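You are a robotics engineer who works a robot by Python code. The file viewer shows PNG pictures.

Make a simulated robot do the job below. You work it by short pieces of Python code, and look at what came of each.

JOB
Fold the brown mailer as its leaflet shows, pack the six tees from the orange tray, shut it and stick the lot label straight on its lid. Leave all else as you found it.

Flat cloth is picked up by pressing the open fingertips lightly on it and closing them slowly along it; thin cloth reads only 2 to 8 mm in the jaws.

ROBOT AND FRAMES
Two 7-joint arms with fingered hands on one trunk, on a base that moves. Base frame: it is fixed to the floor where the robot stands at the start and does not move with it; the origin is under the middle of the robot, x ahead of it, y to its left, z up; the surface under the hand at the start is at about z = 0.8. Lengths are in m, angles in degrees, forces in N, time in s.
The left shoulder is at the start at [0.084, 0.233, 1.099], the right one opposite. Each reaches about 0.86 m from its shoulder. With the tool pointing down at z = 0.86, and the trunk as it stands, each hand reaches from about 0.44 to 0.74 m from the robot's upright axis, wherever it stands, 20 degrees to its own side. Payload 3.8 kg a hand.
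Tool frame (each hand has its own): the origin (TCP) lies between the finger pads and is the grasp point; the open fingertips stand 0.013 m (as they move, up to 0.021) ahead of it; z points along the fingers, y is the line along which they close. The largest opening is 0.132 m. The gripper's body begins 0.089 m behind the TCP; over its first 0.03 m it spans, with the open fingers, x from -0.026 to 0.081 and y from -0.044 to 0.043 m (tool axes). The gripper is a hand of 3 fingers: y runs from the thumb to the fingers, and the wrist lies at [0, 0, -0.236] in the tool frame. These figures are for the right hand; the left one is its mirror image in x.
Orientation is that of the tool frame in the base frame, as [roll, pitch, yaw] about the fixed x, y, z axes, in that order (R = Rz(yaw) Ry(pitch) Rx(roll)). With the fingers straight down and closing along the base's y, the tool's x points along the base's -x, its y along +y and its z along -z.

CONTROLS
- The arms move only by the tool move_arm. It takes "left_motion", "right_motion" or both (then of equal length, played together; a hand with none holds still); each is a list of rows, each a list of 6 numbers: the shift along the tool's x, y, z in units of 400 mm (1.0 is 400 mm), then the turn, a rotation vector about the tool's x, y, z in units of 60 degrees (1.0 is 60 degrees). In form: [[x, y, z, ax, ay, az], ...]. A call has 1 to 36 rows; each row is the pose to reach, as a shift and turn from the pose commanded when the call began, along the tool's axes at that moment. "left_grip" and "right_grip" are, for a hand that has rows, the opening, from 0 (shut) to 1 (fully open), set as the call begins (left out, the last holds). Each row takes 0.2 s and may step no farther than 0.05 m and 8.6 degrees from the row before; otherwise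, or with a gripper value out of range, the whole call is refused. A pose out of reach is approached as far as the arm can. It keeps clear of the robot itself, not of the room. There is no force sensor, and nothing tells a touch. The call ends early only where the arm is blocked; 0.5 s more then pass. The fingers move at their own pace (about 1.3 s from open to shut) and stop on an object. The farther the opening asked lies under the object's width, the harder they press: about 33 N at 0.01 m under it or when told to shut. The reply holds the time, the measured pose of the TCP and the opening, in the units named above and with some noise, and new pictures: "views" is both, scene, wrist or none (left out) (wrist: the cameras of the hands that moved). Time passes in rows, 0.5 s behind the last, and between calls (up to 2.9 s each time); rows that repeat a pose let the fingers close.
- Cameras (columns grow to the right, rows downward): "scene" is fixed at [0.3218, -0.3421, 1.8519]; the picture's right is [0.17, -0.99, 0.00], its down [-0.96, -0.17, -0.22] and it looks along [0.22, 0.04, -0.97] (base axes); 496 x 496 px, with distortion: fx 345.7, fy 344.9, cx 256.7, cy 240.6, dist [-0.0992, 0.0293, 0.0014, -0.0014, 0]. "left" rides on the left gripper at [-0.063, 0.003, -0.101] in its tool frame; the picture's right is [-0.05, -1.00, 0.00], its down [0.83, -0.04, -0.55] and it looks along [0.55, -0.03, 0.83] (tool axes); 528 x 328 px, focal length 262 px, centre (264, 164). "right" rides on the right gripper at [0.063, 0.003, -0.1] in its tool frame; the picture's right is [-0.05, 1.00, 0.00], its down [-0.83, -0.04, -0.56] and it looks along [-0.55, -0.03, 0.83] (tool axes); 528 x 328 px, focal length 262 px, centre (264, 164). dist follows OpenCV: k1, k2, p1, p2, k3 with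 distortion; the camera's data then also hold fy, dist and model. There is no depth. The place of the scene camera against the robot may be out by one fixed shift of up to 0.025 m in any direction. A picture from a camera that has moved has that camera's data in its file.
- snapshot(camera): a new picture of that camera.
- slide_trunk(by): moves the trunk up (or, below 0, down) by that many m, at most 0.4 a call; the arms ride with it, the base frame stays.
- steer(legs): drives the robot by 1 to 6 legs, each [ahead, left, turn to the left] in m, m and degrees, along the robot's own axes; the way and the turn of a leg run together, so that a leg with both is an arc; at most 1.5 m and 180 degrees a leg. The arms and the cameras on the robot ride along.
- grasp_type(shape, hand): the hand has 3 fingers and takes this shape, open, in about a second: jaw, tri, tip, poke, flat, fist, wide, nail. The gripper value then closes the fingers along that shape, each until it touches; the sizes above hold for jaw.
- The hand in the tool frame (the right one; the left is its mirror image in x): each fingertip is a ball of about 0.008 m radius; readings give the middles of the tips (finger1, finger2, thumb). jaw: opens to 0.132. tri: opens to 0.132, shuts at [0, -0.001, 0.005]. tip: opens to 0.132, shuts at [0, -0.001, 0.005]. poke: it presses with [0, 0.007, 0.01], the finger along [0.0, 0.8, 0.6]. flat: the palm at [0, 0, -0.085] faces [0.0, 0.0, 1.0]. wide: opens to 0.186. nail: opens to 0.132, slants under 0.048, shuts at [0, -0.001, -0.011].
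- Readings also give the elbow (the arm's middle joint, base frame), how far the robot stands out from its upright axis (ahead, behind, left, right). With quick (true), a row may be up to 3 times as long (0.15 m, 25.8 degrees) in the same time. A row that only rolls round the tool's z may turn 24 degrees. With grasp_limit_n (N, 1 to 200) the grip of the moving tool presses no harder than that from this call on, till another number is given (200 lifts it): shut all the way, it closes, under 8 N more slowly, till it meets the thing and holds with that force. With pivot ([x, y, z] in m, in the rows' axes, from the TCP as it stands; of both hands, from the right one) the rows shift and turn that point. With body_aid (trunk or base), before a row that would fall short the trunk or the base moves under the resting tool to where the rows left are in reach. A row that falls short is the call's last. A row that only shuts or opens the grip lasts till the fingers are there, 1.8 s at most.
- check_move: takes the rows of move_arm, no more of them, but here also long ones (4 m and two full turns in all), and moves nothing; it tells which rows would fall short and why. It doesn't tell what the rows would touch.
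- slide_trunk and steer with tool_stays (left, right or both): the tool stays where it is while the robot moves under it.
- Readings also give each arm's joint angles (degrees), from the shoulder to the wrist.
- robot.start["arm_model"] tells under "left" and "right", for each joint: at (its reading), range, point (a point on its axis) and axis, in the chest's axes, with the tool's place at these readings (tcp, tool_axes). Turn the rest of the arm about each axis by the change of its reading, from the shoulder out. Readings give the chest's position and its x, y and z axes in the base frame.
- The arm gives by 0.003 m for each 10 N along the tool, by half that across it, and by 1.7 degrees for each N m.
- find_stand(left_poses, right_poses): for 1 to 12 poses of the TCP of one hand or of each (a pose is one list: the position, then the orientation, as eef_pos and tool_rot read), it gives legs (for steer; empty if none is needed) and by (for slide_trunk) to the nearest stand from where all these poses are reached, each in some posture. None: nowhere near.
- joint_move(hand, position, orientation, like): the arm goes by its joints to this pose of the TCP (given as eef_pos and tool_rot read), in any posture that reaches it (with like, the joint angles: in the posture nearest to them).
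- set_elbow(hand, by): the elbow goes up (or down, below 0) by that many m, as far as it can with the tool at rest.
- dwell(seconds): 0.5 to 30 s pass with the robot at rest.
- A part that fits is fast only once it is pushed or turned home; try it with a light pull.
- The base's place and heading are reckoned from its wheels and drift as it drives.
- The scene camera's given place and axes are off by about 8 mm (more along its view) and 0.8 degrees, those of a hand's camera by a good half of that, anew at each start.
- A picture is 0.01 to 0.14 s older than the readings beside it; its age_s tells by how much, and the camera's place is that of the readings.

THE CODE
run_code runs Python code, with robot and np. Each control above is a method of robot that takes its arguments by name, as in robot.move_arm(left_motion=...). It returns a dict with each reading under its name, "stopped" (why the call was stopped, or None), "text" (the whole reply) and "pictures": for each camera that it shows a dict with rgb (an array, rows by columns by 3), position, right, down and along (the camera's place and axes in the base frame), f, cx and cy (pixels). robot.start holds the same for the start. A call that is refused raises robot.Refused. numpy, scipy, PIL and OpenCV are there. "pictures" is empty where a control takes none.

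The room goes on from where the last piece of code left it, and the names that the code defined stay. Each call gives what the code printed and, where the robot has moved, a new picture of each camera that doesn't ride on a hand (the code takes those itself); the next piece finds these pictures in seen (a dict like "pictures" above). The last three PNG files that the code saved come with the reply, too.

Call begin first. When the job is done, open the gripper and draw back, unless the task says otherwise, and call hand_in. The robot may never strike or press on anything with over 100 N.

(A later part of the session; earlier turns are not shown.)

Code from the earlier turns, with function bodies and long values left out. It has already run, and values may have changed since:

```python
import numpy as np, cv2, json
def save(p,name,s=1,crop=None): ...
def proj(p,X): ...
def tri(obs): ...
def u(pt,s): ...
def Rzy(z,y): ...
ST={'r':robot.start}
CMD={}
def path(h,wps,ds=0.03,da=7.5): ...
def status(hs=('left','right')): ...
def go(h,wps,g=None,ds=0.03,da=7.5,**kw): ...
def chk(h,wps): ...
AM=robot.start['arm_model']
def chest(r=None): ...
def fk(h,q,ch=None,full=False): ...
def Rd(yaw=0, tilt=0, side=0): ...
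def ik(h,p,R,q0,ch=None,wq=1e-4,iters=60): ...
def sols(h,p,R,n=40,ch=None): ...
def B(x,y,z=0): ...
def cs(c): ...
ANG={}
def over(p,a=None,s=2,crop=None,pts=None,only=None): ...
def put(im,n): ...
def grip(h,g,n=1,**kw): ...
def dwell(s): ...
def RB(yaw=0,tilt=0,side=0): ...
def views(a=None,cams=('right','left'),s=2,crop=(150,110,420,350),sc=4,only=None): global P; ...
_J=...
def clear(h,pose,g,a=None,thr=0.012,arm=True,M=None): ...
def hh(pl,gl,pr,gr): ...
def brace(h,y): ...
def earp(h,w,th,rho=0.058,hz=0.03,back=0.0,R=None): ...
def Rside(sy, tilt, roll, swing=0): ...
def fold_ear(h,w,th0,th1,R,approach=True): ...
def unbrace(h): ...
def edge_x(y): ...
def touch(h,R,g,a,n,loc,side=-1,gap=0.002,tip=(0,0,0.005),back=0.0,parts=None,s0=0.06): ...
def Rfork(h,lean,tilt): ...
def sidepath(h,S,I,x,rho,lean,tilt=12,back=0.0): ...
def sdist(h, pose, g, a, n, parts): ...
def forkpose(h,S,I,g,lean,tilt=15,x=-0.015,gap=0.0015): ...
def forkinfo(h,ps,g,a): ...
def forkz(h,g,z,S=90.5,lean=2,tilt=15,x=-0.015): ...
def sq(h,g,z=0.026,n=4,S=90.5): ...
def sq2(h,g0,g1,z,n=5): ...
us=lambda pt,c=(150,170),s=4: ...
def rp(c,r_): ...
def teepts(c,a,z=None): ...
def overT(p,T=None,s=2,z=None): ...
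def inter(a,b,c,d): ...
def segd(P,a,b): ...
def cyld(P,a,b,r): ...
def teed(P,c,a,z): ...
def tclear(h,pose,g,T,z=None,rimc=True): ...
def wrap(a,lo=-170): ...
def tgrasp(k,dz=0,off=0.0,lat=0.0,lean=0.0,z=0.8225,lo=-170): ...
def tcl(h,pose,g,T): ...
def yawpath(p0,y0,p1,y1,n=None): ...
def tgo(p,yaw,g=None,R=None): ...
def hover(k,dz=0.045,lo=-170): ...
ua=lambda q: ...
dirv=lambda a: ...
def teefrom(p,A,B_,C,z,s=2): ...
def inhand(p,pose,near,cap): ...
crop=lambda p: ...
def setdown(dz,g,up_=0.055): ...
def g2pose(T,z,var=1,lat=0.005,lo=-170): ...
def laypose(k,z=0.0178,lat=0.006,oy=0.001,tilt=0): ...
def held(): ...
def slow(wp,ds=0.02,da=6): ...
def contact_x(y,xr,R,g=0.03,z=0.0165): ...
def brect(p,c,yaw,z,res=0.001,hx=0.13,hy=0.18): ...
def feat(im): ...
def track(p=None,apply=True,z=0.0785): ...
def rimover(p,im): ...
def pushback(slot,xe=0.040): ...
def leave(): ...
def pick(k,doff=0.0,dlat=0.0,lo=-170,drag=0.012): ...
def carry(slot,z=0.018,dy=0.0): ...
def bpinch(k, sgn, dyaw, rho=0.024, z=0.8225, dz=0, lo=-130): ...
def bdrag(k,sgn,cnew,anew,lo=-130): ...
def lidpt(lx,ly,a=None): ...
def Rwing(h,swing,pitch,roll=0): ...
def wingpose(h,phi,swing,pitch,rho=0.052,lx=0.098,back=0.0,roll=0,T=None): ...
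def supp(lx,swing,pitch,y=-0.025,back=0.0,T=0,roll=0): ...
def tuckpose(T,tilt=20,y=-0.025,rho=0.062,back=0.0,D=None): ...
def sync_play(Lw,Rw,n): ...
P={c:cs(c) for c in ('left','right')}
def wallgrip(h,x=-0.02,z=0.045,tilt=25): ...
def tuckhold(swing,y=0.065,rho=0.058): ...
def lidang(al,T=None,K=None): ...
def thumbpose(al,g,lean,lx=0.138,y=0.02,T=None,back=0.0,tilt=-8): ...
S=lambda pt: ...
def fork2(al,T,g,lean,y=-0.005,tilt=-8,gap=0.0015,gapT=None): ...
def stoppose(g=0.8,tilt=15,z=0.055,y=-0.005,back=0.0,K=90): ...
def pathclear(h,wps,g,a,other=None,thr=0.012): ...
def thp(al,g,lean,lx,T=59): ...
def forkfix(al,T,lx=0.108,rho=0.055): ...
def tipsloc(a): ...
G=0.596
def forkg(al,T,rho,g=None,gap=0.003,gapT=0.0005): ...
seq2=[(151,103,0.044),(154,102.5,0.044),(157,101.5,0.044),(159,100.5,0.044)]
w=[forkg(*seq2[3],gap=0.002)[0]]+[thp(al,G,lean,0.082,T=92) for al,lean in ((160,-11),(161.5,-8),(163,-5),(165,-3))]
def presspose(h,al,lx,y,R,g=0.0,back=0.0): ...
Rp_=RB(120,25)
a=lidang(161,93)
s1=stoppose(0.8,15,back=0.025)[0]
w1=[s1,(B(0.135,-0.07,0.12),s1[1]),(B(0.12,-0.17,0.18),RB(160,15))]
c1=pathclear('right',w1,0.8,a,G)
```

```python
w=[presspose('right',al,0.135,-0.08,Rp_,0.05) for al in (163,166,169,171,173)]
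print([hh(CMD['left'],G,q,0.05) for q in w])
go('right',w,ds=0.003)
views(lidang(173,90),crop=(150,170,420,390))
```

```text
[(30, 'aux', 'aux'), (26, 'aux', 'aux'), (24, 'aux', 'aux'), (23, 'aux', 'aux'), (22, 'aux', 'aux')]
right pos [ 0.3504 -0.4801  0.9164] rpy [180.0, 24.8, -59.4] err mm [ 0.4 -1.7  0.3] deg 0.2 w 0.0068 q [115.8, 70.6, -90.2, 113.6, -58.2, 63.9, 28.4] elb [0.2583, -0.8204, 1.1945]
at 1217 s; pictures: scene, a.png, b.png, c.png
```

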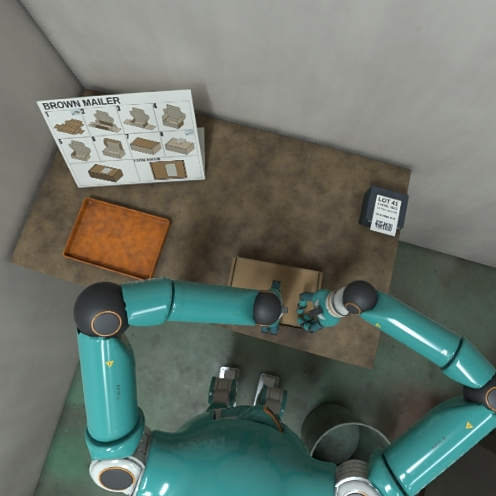

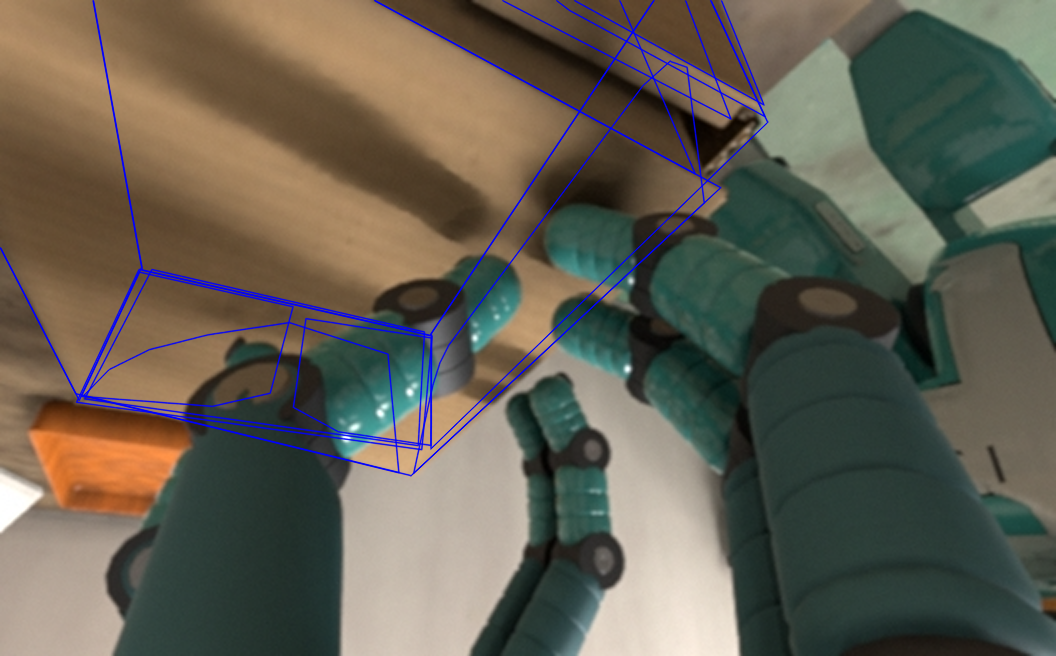

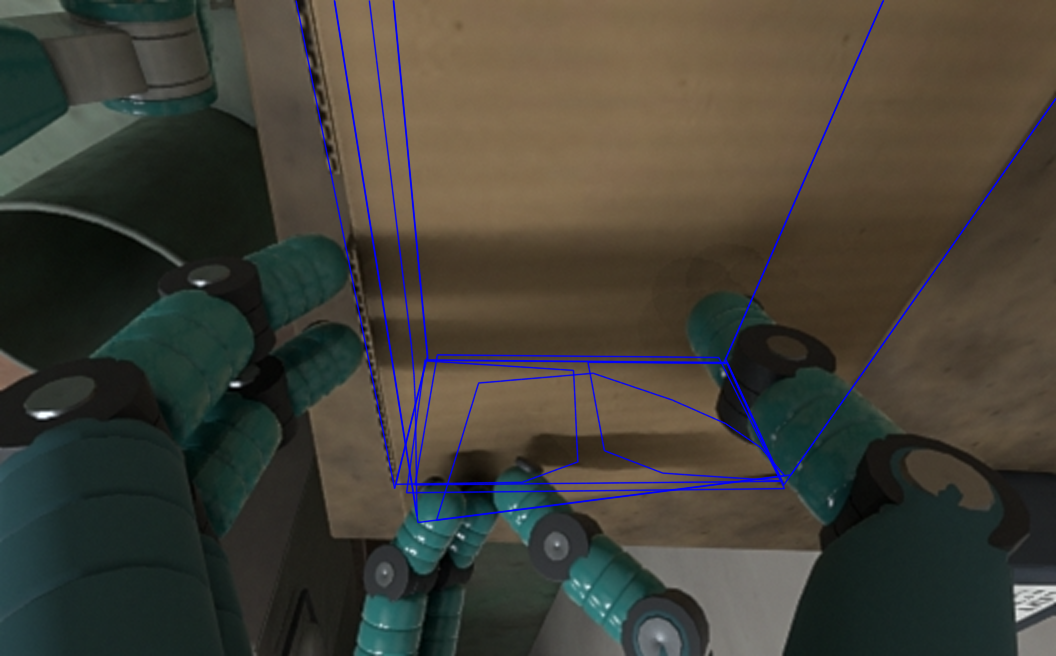

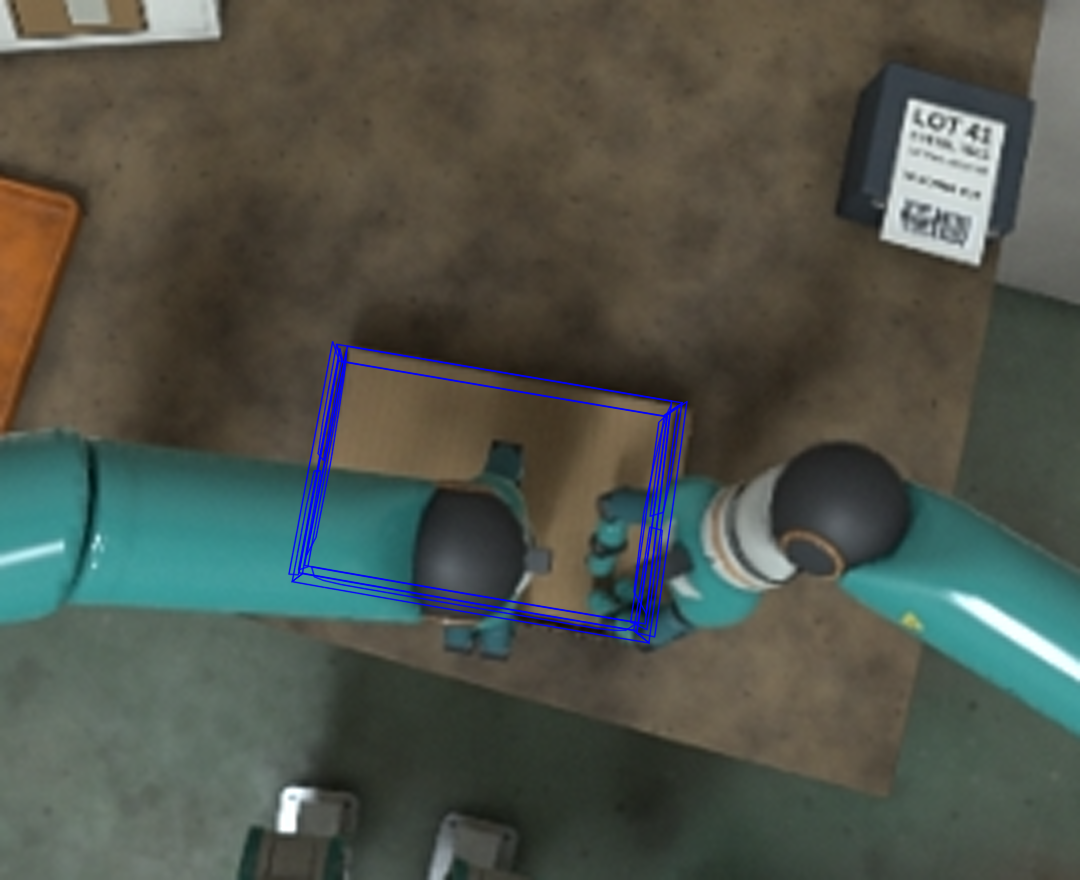

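```python
a=lidang(173,90);p,R=CMD['left']
w1=[(p+[0,0.005,0.03],R),(B(-0.02,0.10,0.16),RB(90,-10)),(B(-0.02,0.22,0.13),RB(90,-25))]
c=pathclear('left',w1,G,a,0.05);print(c,chk('left',w1)[:60])
if c[1]>15 and all(v[0]>5 for v in c[0].values()):
    go('left',w1,ds=0.02)
    go('right',[presspose('right',al,0.135,-0.08,Rp_,0.05) for al in (175,177,179)],ds=0.002)
views(lidang(179,90),crop=(150,170,420,390))
```

```text
({}, 23) every row is in reach
left fingertips at the last pose, as n
left pos [ 0.3774 -0.1756  0.9332] rpy [-179.9, -25.3, -89.3] err mm [1.3 0.7 0.2] deg 0.3 w 0.0779 q [131.6, 90.9, -111.8, 118.1, -55.8, 55.1, 39.1] elb [0.1624, 0.1177, 1.2288]
right pos [ 0.348  -0.4794  0.9033] rpy [180.0, 24.8, -59.4] err mm [ 0.4 -0.9  1.1] deg 0.2 w 0.0067 q [116.7, 70.5, -93.0, 114.6, -58.7, 61.4, 28.1] elb [0.259, -0.8193, 1.1936]
at 1222 s; pictures: scene, a.png, b.png, c.png
```

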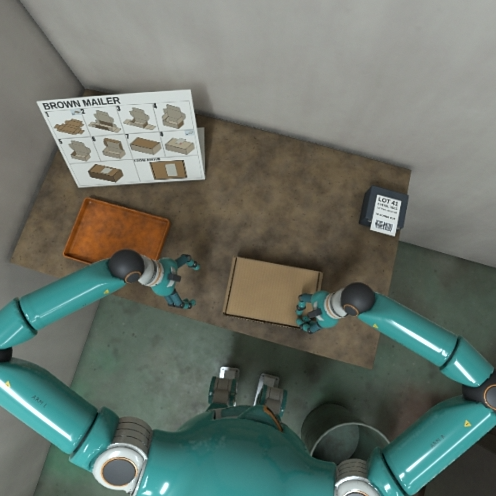

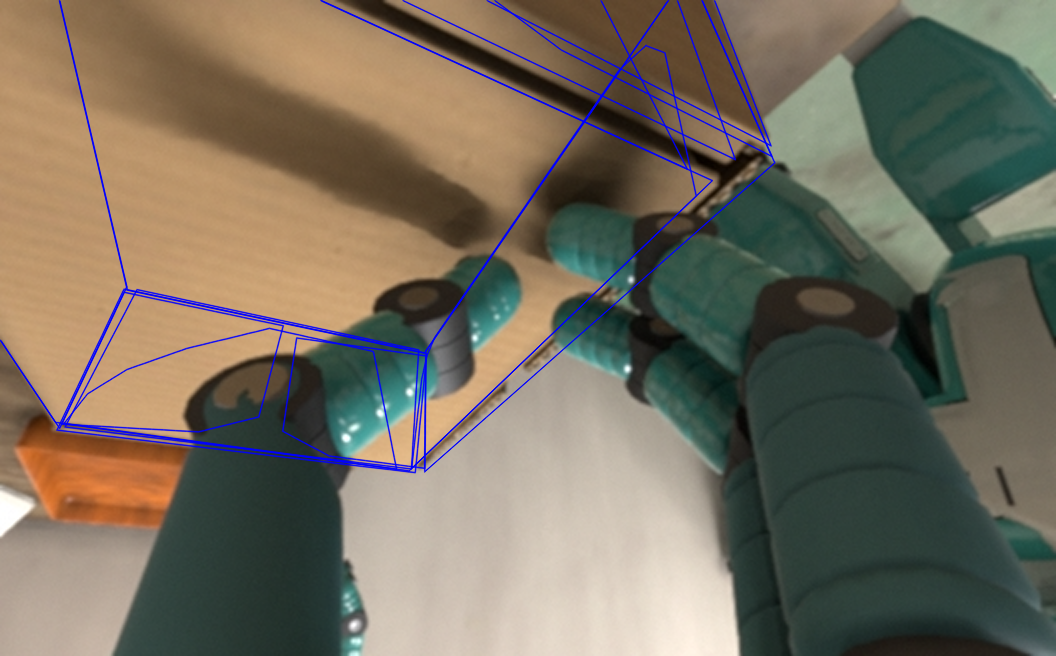

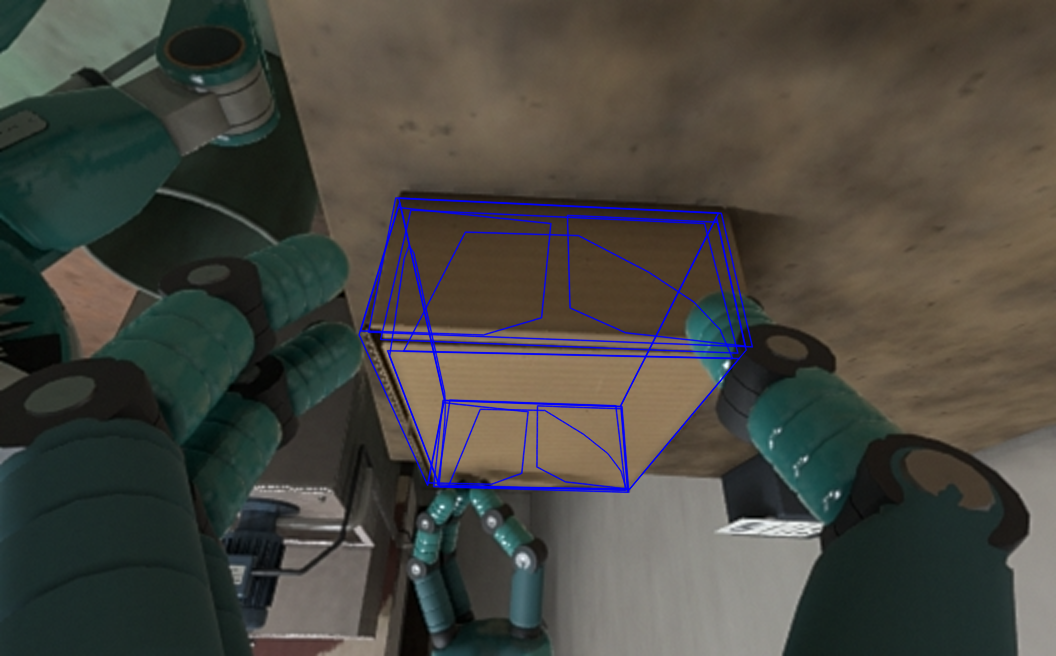

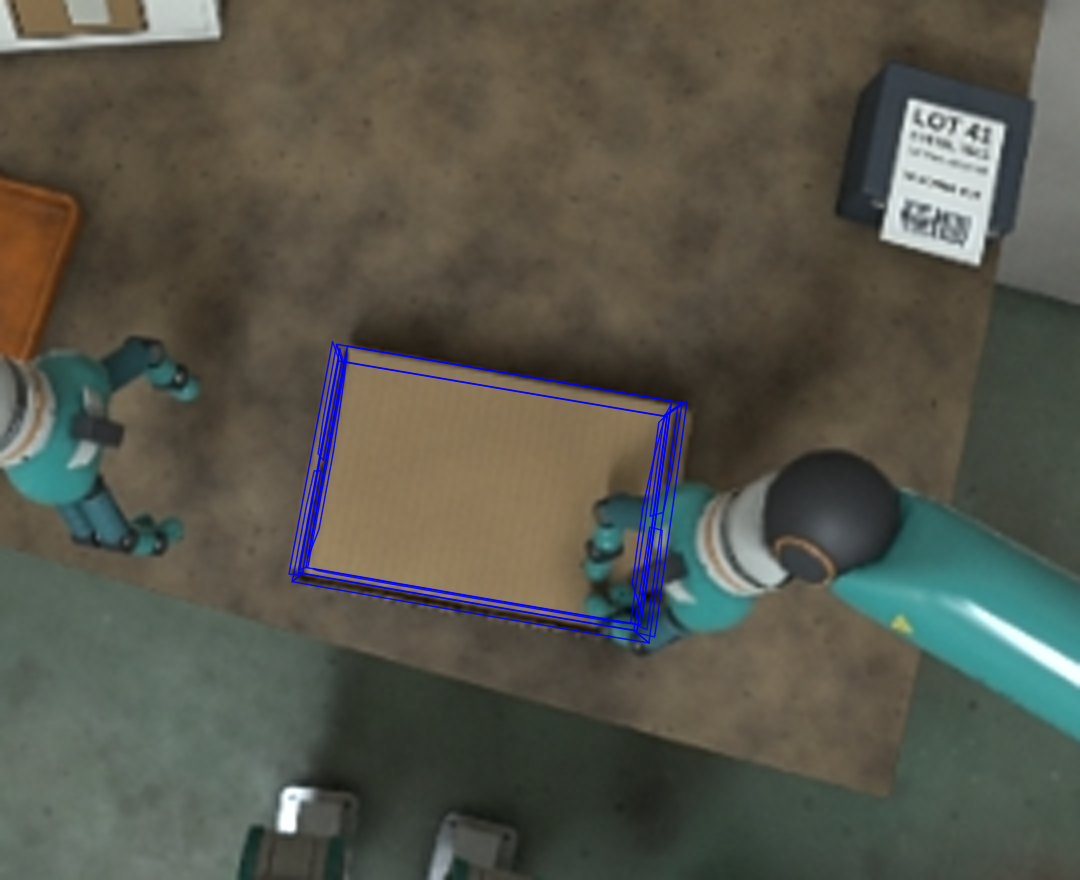

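```python
go('right',[presspose('right',al,0.135,-0.08,Rp_,0.05) for al in (180,181,181.7)],ds=0.001)
dwell(5);status(['right'])
p1=cs('left');save(p1,'a.png',5,(165,85,385,255))
go('right',[presspose('right',180,0.135,-0.08,Rp_,0.05,back=b) for b in (0.004,0.015)],ds=0.002)
dwell(5)
p2=cs('left');save(p2,'b.png',5,(165,85,385,255));pr=cs('right');put(over(pr,lidang(180,88)),'c.png')
```

```text
right pos [ 0.3486 -0.4799  0.896 ] rpy [180.0, 24.7, -59.3] err mm [ 1.6 -1.4  0.1] deg 0.3 w 0.0068 q [116.1, 70.3, -93.3, 114.7, -59.4, 60.7, 28.1] elb [0.2623, -0.8166, 1.1872]
right pos [ 0.3488 -0.48    0.8964] rpy [179.9, 24.6, -59.4] err mm [ 1.8 -1.5  0.5] deg 0.4 w 0.0067 q [116.2, 70.2, -93.3, 114.6, -59.3, 60.8, 28.1] elb [0.2623, -0.8166, 1.1872]
right pos [ 0.3472 -0.478   0.9155] rpy [180.0, 24.7, -59.3] err mm [-0.2  0.5  0.6] deg 0.3 w 0.0073 q [117.6, 71.0, -91.9, 114.5, -57.6, 62.9, 28.4] elb [0.2596, -0.8206, 1.1946]
at 1237 s; pictures: scene, a.png, b.png, c.png
```

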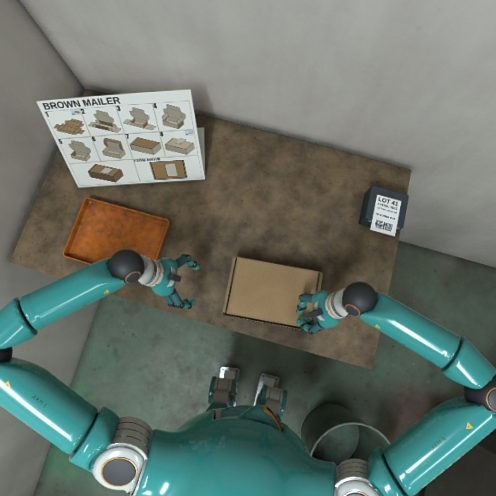

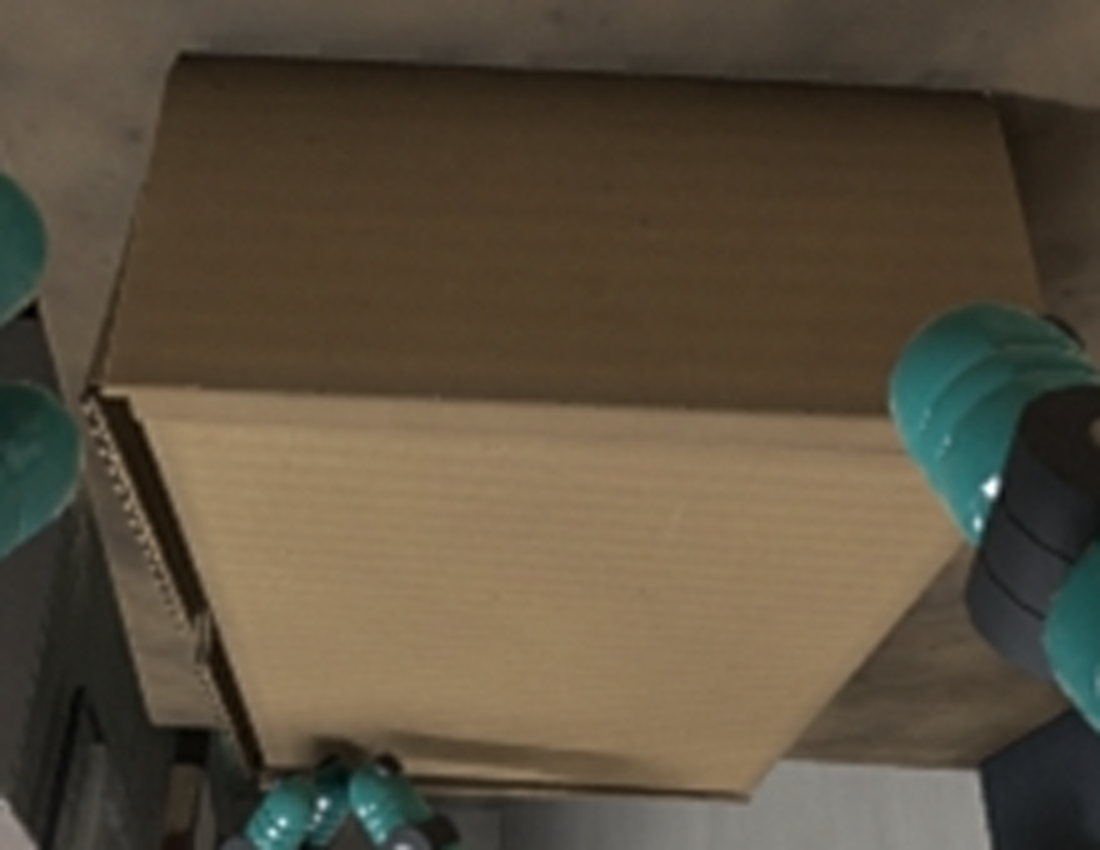

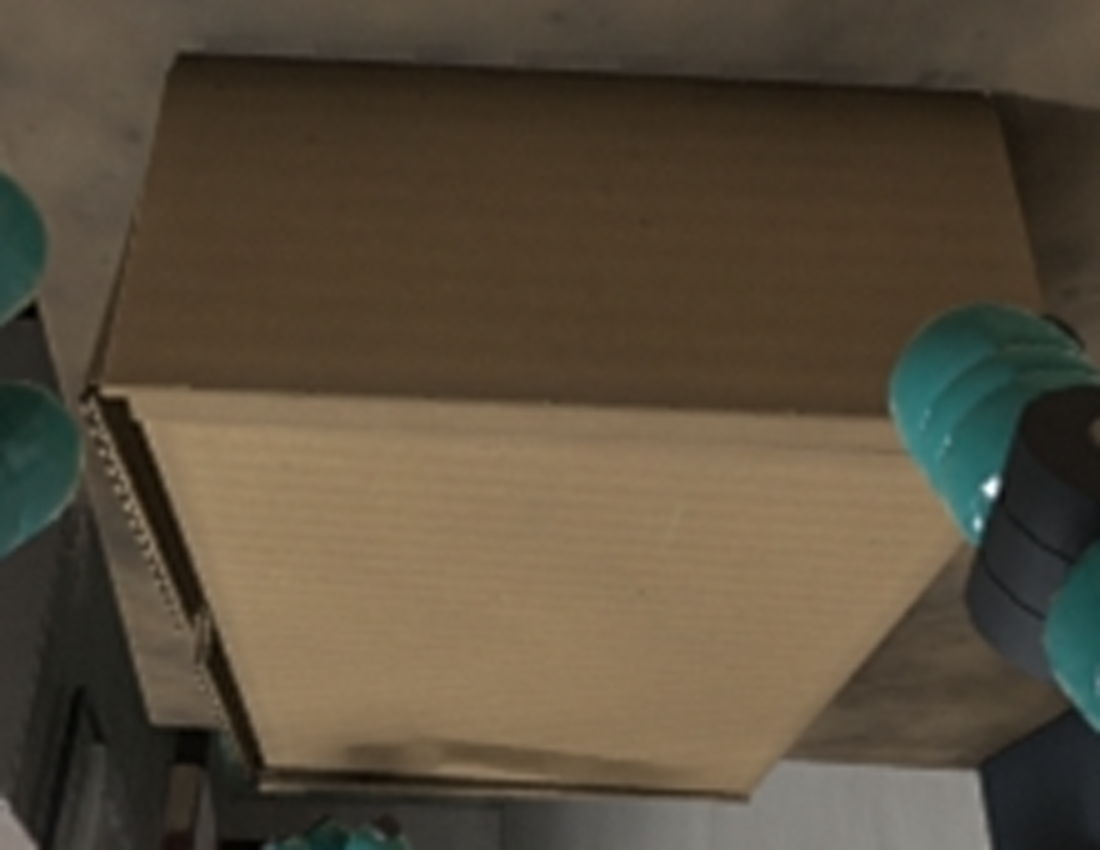

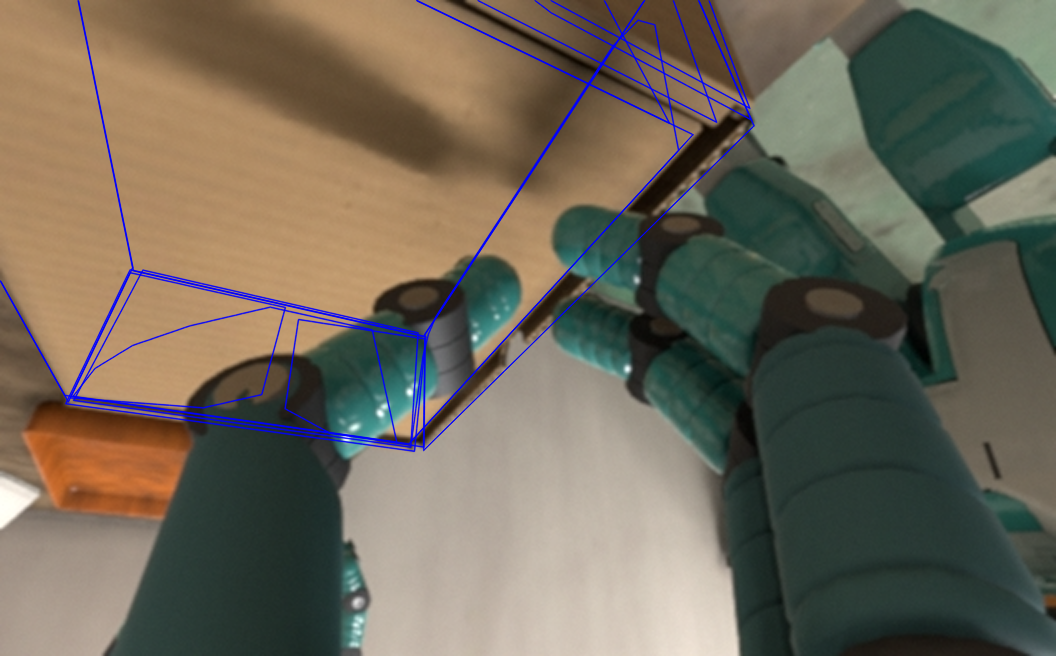

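```python
ANG.update(K=90,D=90.5,T=88)
p,R=CMD['right']
w=[(p+[0,-0.01,0.06],R),(np.array([0.50,-0.60,1.02]),Rd(60,15)),(np.array([0.62,-0.70,0.99]),Rd(0,5))]
print(pathclear('right',w,1.0,ANG,G),chk('right',w))
print(_J)
```

```text
({}, 247) every row is in reach
right fingertips at the last pose, as now bent (base frame): [[0.609, -0.689, 0.984], [0.633, -0.69, 0.986], [0.621, -0.713, 0.986]]
{0: ([(0.038, -0.042), (0.02, -0.01), (0.002, 0.004)], [(-0.04, -0.042), (-0.017, -0.015), (-0.005, 0.0035)]), 0.4: ([(0.06, -0.049), (0.052, -0.012), (0.034, 0.005)], [(-0.059, -0.049), (-0.043, -0.017), (-0.0355, 0.004)]), 1: ([(0.066, -0.053), (0.078, -0.017), (0.074, 0.005)], [(-0.062, -0.051), (-0.073, -0.017), (-0.075, 0.004)]), 1.41: ([(0.076, -0.063), (0.1, -0.036), (0.102, -0.0125)], [(-0.072, -0.061), (-0.099, -0.037), (-0.101, -0.015)])}
at 1237 s; pictures: scene
```

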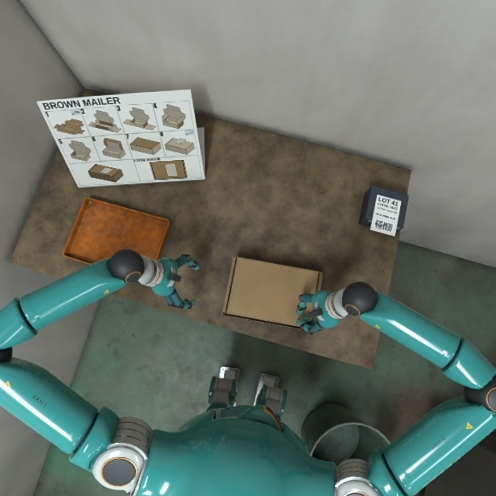

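```python
LS=cs('scene')
go('right',w[:1],ds=0.02,quiet=True);go('right',w[1:],g=1.0)
L1=cs('right');save(L1,'a.png',2);save(LS,'c.png',12,(350,175,420,245))
```

```text
right pos [ 0.6198 -0.6993  0.9902] rpy [-179.9, 5.0, 180.0] err mm [-0.2  0.7  0.2] deg 0.1 w 0.1307 q [126.2, 54.5, -106.5, 43.0, -62.1, 84.7, 101.8] elb [0.3041, -0.7327, 1.2105]
at 1242 s; pictures: scene, a.png, c.png
```

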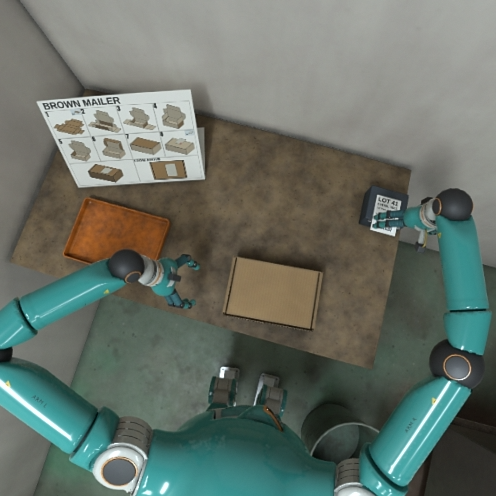

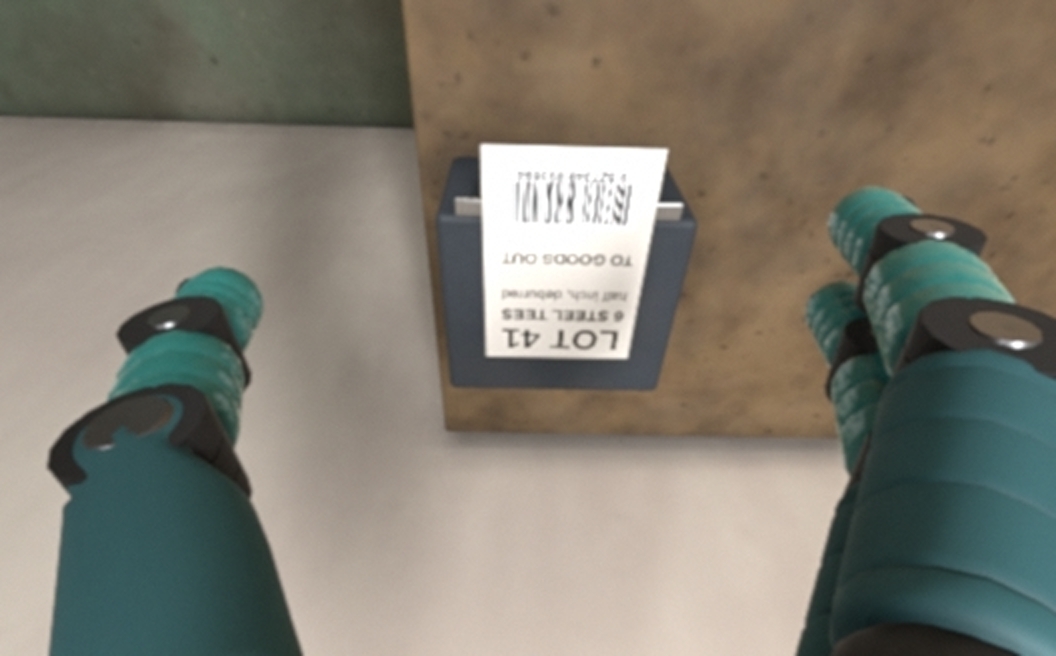

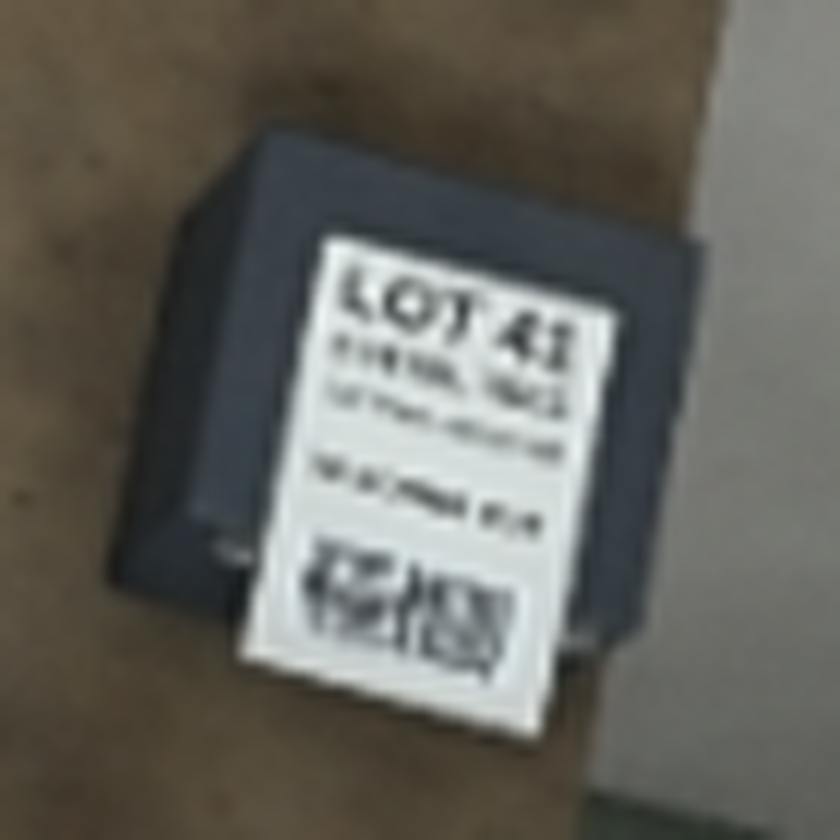

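```python
w=[(np.array([0.56,-0.70,0.93]),Rd(0,25))];print(pathclear('right',w,1.0,ANG,G),chk('right',w)[:50])
go('right',w);L2=cs('right');save(L2,'a.png',4,(160,40,400,260))
w=[(np.array([0.60,-0.62,0.97]),Rd(-20,15))];print(pathclear('right',w,1.0,ANG,G),chk('right',w)[:50])
go('right',w);L3=cs('right');save(L3,'b.png',4,(130,30,370,250))
save(L1,'c.png',6,(205,60,365,210))
```

```text
({}, 442) every row is in reach
right fingertips at the last
right pos [ 0.5603 -0.7014  0.9303] rpy [-179.9, 25.0, -180.0] err mm [ 0.3 -1.4  0.3] deg 0.1 w 0.1307 q [129.9, 79.3, -115.1, 97.6, -88.8, 51.3, 135.9] elb [0.2154, -0.8457, 1.2358]
({}, 395) every row is in reach
right fingertips at the last
right pos [ 0.5988 -0.6208  0.9717] rpy [-179.8, 14.7, 159.9] err mm [-1.2 -0.8  1.7] deg 0.4 w 0.1306 q [133.1, 56.9, -113.6, 72.5, -71.1, 68.9, 147.5] elb [0.2837, -0.7437, 1.2532]
at 1245 s; pictures: scene, a.png, b.png, c.png
```

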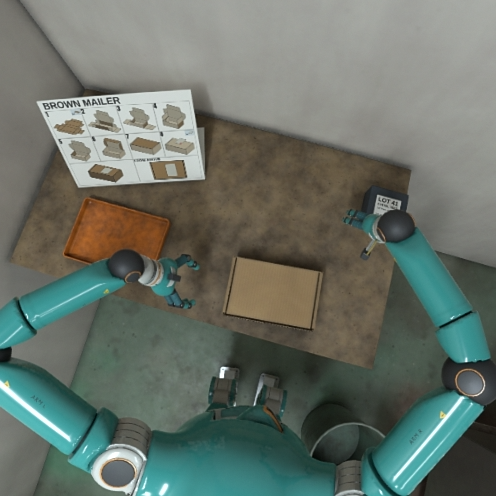

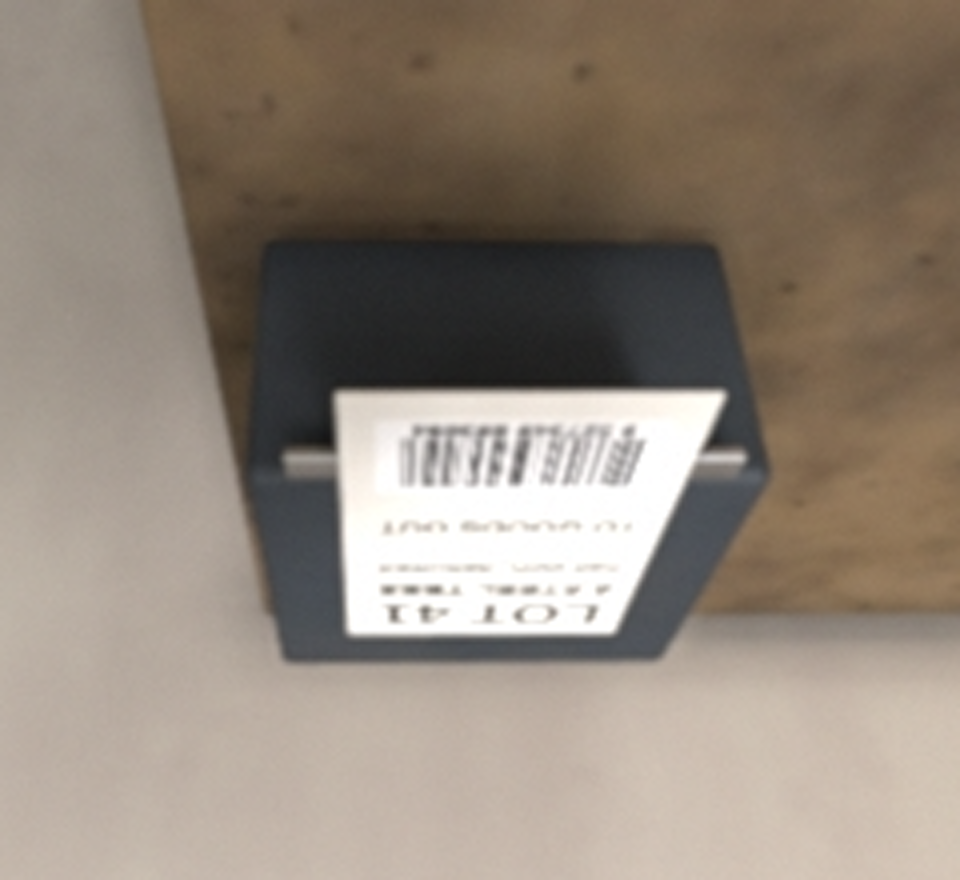

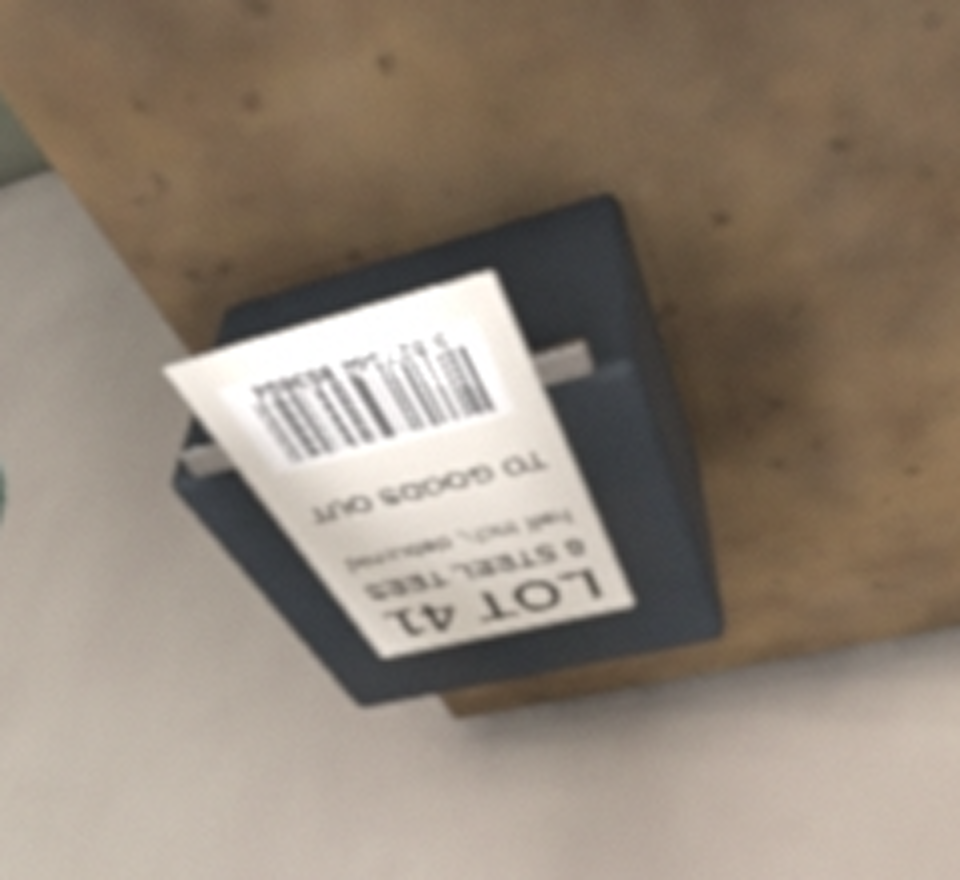

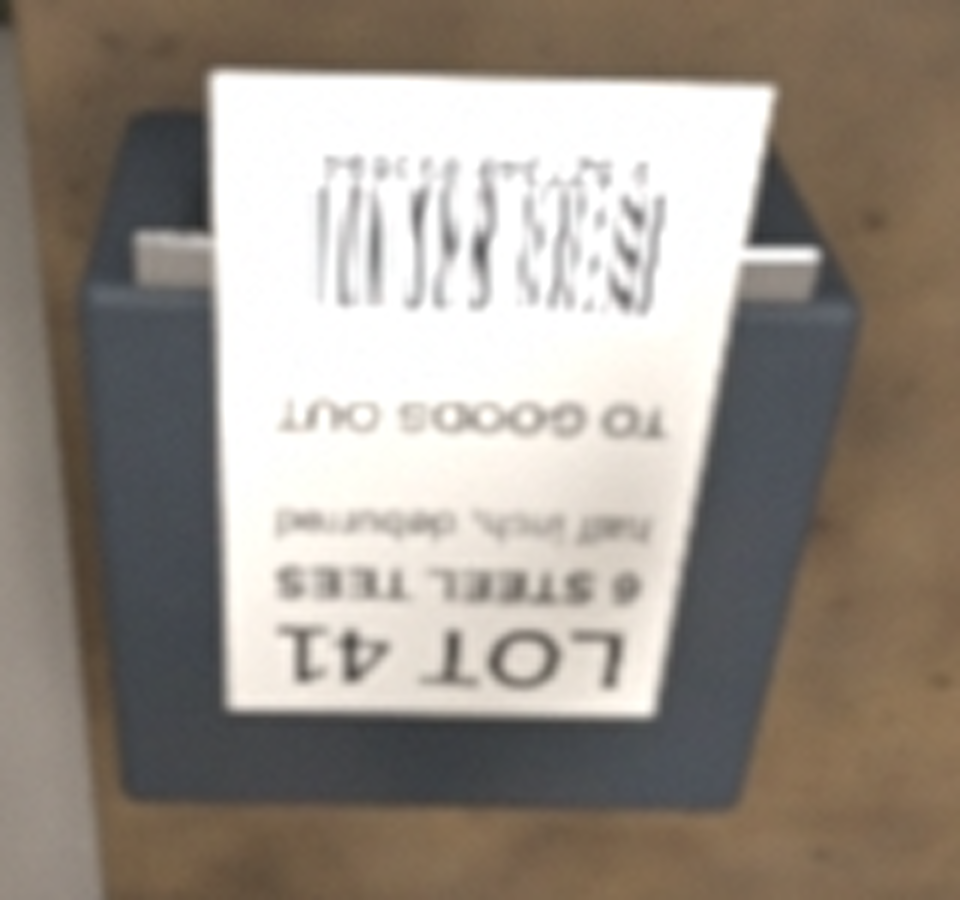

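```python
f1=lambda p:u(p,6)+[205,60];f2=lambda p:u(p,4)+[160,40];f3=lambda p:u(p,4)+[130,30];fs=lambda p:u(p,12)+[350,175]
pts={'NR':[(208,70),(333,391),(163,368),(541,742)],'NL':[(777,87),(728,391),(494,268),(238,657)],'FL':[(657,717),(614,634),(636,604),(326,235)],'FR':[(227,712),(349,634),(384,659),(620,311)],
'dNR':[(83,293),(248,472),(172,485),None],'dNL':[(862,308),(772,472),(640,365),None],'dFL':[(740,810),(662,659),(722,636),(272,122)],'dFR':[(125,800),(283,661),(360,707),(708,240)],
'barR':[(134,232),(284,449),(183,453),None],'barL':[(820,249),(746,449),(585,340),None],'bNR':[(135,113),(267,241),(232,305),None],'bNL':[None,(718,244),(615,193),None]}
LP={}
for k,v in pts.items():
    o=[(p,f(x)) for p,f,x in zip((L1,L2,L3),(f1,f2,f3),v[:3]) if x]
    X,e=tri(o);LP[k]=X
    s=''
    if v[3]: s=np.round(proj(LS,X)[0]-fs(v[3]),1);X2,e2=tri(o+[(LS,fs(v[3]))]);s=(s,np.round(X2,4))
    print(k,np.round(X,4),np.round(np.array(e)*1000,1),s)
for a_,b_ in (('NR','NL'),('FR','FL'),('NR','FR'),('NL','FL')):
    d=LP[b_]-LP[a_];print(a_,b_,np.linalg.norm(d).round(4),np.degrees(np.arctan2(d[1],d[0])).round(1))
```

```text
NR [ 0.6226 -0.7218  0.8744] [1.  0.8 0.5] (array([-1.8, -0.2]), array([ 0.6224, -0.7229,  0.8751]))
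NL [ 0.6291 -0.6444  0.8736] [0.6 0.5 0.1] (array([-1.7,  0.2]), array([ 0.6286, -0.6455,  0.8754]))
FL [ 0.7444 -0.6539  0.8744] [0.2 0.  0.2] (array([-2. , -0.1]), array([ 0.7431, -0.6553,  0.8761]))
FR [ 0.7391 -0.7316  0.8742] [1.  1.2 0.7] (array([-2. , -0.1]), array([ 0.739 , -0.7329,  0.8748]))
dNR [ 0.6557 -0.7451  0.8713] [0.6 1.1 0.6] 
dNL [ 0.6666 -0.6262  0.8697] [1.2 0.4 1. ] 
dFL [ 0.7716 -0.636   0.8722] [0.1 0.5 0.5] (array([-2.5,  0.3]), array([ 0.7707, -0.6378,  0.8739]))
dFR [ 0.7632 -0.7544  0.8715] [0.8 0.7 0.4] (array([-1.9,  0.1]), array([ 0.7643, -0.7561,  0.8713]))
barR [ 0.6469 -0.7356  0.8714] [1.2 1.2 1. ] 
barL [ 0.6552 -0.6346  0.8705] [0.5 0.4 0.4] 
bNR [ 0.6558 -0.7445  0.7988] [1.2 0.9 1. ] 
bNL [ 0.6652 -0.6269  0.7998] [0.1 0.1] 
NR NL 0.0776 85.2
FR FL 0.0778 86.1
NR FR 0.117 -4.8
NL FL 0.1158 -4.7
at 1245 s; pictures: none, as the robot has not moved
```

```python
w=[(np.array([0.36,-0.12,1.02]),Rd(70,-20)),(np.array([0.27,-0.03,1.02]),Rd(25,-25))]
print(chk('left',w)[:200])
q=ST['r']['left_joint angles']
for x in path('left',w,0.05,15):
    q,e=ik('left',x[0],x[1],q);print(np.round(q),round(e,4),np.round(fk('left',q,None,True)[2][3],3))
```

```text
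every row is in reach
left fingertips at the last pose, as now bent (base frame): [[0.258, 0.017, 1.01], [0.238, 0.008, 1.02], [0.289, -0.073, 1.016]]
[ 134.   92. -110.  116.  -53.   64.   31.] 0.0 [0.151 0.119 1.236]
[ 136.   93. -108.  113.  -51.   73.   24.] 0.0 [0.144 0.121 1.241]
[ 139.   94. -106.  109.  -50.   81.   17.] 0.0 [0.139 0.122 1.246]
[ 138.   97. -106.  109.  -48.   87.    4.] 0.0 [0.127 0.129 1.24 ]
[ 137.   99. -106.  109.  -48.   92.   -8.] 0.0 [0.116 0.135 1.235]
[ 137.  101. -106.  110.  -49.   98.  -19.] 0.0 [0.105 0.141 1.23 ]
[ 137.  104. -105.  111.  -50.  103.  -31.] 0.0 [0.093 0.146 1.225]
at 1245 s; pictures: scene
```

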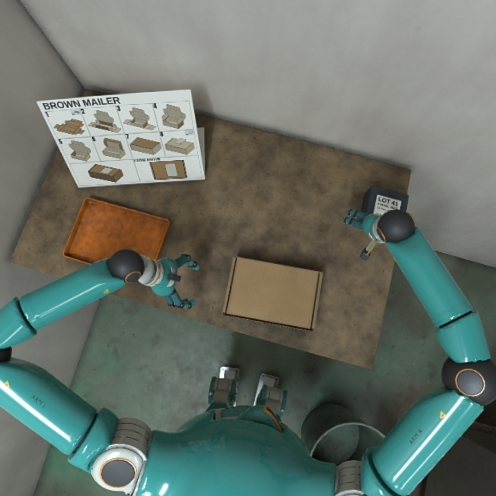

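```python
go('left',w,g=1.0)
pb=cs('left');im=over(pb,None,2,pts=np.array([[x,y,0] for x in (-0.35,-0.55,-0.75) for y in (-0.7,-0.4,-0.1)]));put(im[::-1,::-1].copy(),'a.png')
```

```text
left pos [ 0.2708 -0.0293  1.0203] rpy [-179.8, -25.1, -155.0] err mm [0.8 0.7 0.3] deg 0.2 w 0.1317 q [131.7, 103.9, -100.1, 110.8, -50.4, 103.7, -30.7] elb [0.0925, 0.1477, 1.2241]
at 1247 s; pictures: scene, a.png
```

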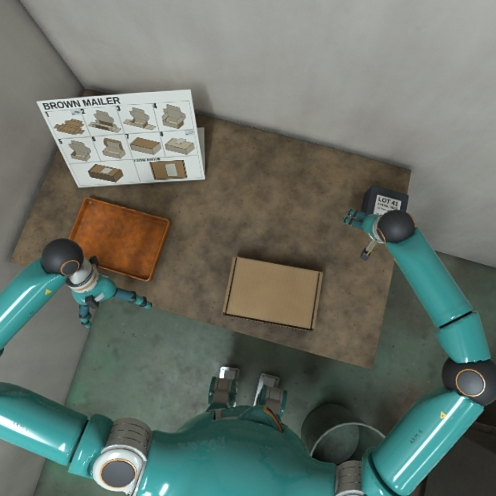

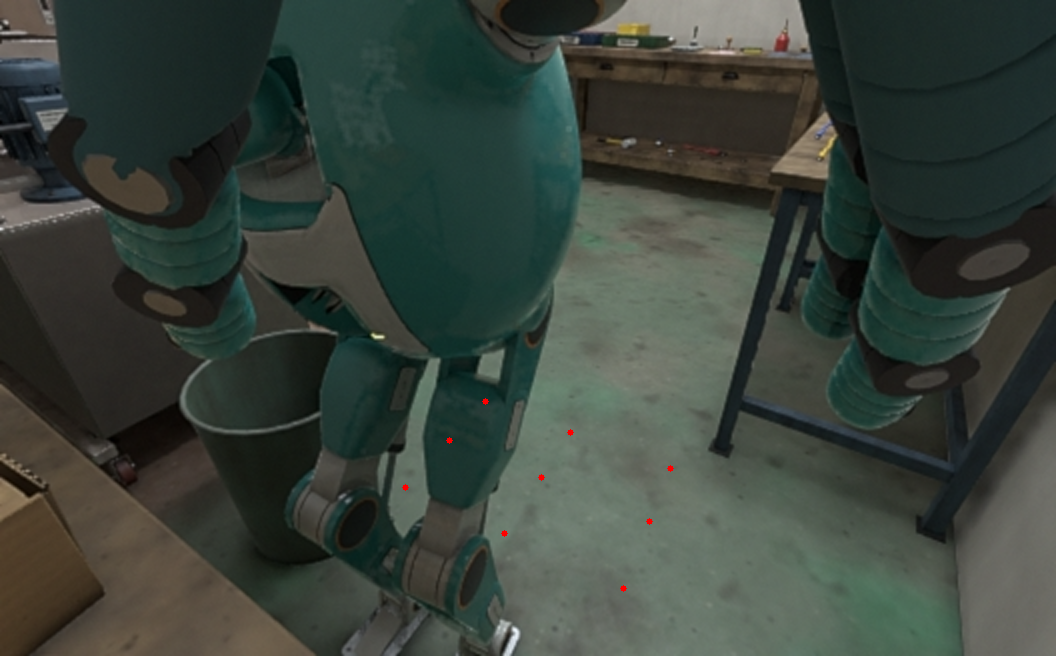

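```python
print(AM['right']['range'])
def Rlab(yaw,phi,up=1):
    y_,p_=np.radians([yaw,phi]);z=np.array([np.cos(p_)*np.cos(y_),np.cos(p_)*np.sin(y_),-np.sin(p_)])
    return Rzy(z,np.array([0,0,up*1.0])-z*z[2]*up)
print(Rlab(0,20))
r=ST['r'];print(r['chest position'],r['chest axes'])
```

```text
[[-66.0, 170.0], [-23.0, 147.0], [-147.0, 147.0], [2.0, 144.0], [-164.0, 164.0], [-115.0, 115.0], [-172.0, 172.0]]
[[-0.      0.342   0.9397]
 [ 1.      0.      0.    ]
 [ 0.      0.9397 -0.342 ]]
[-0.0309, -0.3848, 1.1094] [[0.9224, 0.0043, -0.3861], [-0.0047, 1.0, 0.0], [0.3861, 0.0018, 0.9225]]
at 1247 s; pictures: none, as the robot has not moved
```

```python
c0,C0=chest();q0=ST['r']['right_joint angles']
for dx,dy in ((-0.13,0),(-0.17,0),(-0.17,0.05),(-0.21,0)):
    ch=(c0+[dx,dy,0],C0);print('shift',dx,dy)
    for nm,p,R in (('pick',[0.637,-0.684,0.874],Rlab(-4.7,8)),('lay',B(-0.047,-0.02,0.108),Rlab(0.7,22))):
        s=sols('right',p,R,30,ch);s=[x for x in s if x[1][0]>30 and x[1][2]<0]
        print(' ',nm,[(round(m),np.round(q).astype(int).tolist(),np.round(e,2).tolist()) for m,q,e in s[:3]])
    for R in (RB(90,-20),RB(45,0,15),RB(0,20,-15)):
        s=sols('left',B(0.045,-0.02,0.09),R,20,ch);print('  left',np.round(R[:,2],2),[(round(m),np.round(q).astype(int).tolist()) for m,q,e in s[:1]])
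```

```text
shift -0.13 0
  pick [(61, [71, 46, -50, 63, -24, -32, 95], [0.13, -0.77, 0.97]), (61, [70, 45, -46, 63, -24, -31, 92], [0.13, -0.77, 0.96]), (60, [67, 42, -38, 62, -24, -29, 83], [0.12, -0.76, 0.94])]
  lay [(14, [37, -8, -25, 123, 144, 76, -158], [-0.05, -0.55, 0.8]), (13, [89, 40, -79, 125, 3, -102, 97], [0.18, -0.71, 1.02]), (5, [56, 21, -45, 124, 159, 95, -125], [0.08, -0.67, 0.85])]
  left [ 0.   -0.34 -0.94] [(45, [115, 29, -87, 49, -63, 70, 41])]
  left [-0.19  0.18 -0.97] []
  left [ 0.33 -0.25 -0.91] [(52, [110, 37, -79, 77, -98, 63, -26])]
shift -0.17 0
  pick [(42, [76, 37, -42, 44, -31, -21, 93], [0.12, -0.72, 0.97]), (42, [76, 37, -43, 44, -31, -21, 94], [0.12, -0.72, 0.97]), (42, [76, 37, -42, 44, -31, -21, 94], [0.12, -0.72, 0.97])]
  lay [(22, [68, 30, -53, 118, -10, -93, 70], [0.09, -0.7, 0.91]), (20, [90, 41, -78, 118, 5, -95, 96], [0.14, -0.72, 1.03]), (15, [44, -4, -23, 116, 149, 76, -153], [-0.04, -0.56, 0.81])]
  left [ 0.   -0.34 -0.94] []
  left [-0.19  0.18 -0.97] []
  left [ 0.33 -0.25 -0.91] [(51, [110, 32, -77, 63, -96, 64, -36])]
shift -0.17 0.05
  pick [(38, [77, 41, -47, 40, -37, -16, 105], [0.12, -0.69, 0.98]), (38, [75, 39, -39, 40, -35, -14, 97], [0.11, -0.69, 0.97]), (38, [75, 38, -36, 40, -35, -13, 93], [0.11, -0.69, 0.97])]
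  lay [(21, [65, 39, -50, 123, -7, -90, 71], [0.07, -0.7, 0.92]), (20, [88, 50, -77, 124, 4, -91, 96], [0.12, -0.72, 1.04]), (7, [37, -16, -8, 122, -28, -68, 6], [-0.09, -0.46, 0.81])]
  left [ 0.   -0.34 -0.94] []
  left [-0.19  0.18 -0.97] []
  left [ 0.33 -0.25 -0.91] [(47, [121, 24, -97, 54, -77, 54, -37])]
shift -0.21 0
  pick []
  lay [(28, [71, 31, -52, 110, -7, -87, 70], [0.06, -0.7, 0.93]), (28, [92, 41, -77, 111, 6, -87, 95], [0.11, -0.71, 1.04]), (11, [50, 0, -21, 109, 153, 75, -149], [-0.05, -0.58, 0.82])]
  left [ 0.   -0.34 -0.94] []
  left [-0.19  0.18 -0.97] []
  left [ 0.33 -0.25 -0.91] [(42, [116, 25, -89, 44, -79, 58, -49])]
at 1247 s; pictures: none, as the robot has not moved
```

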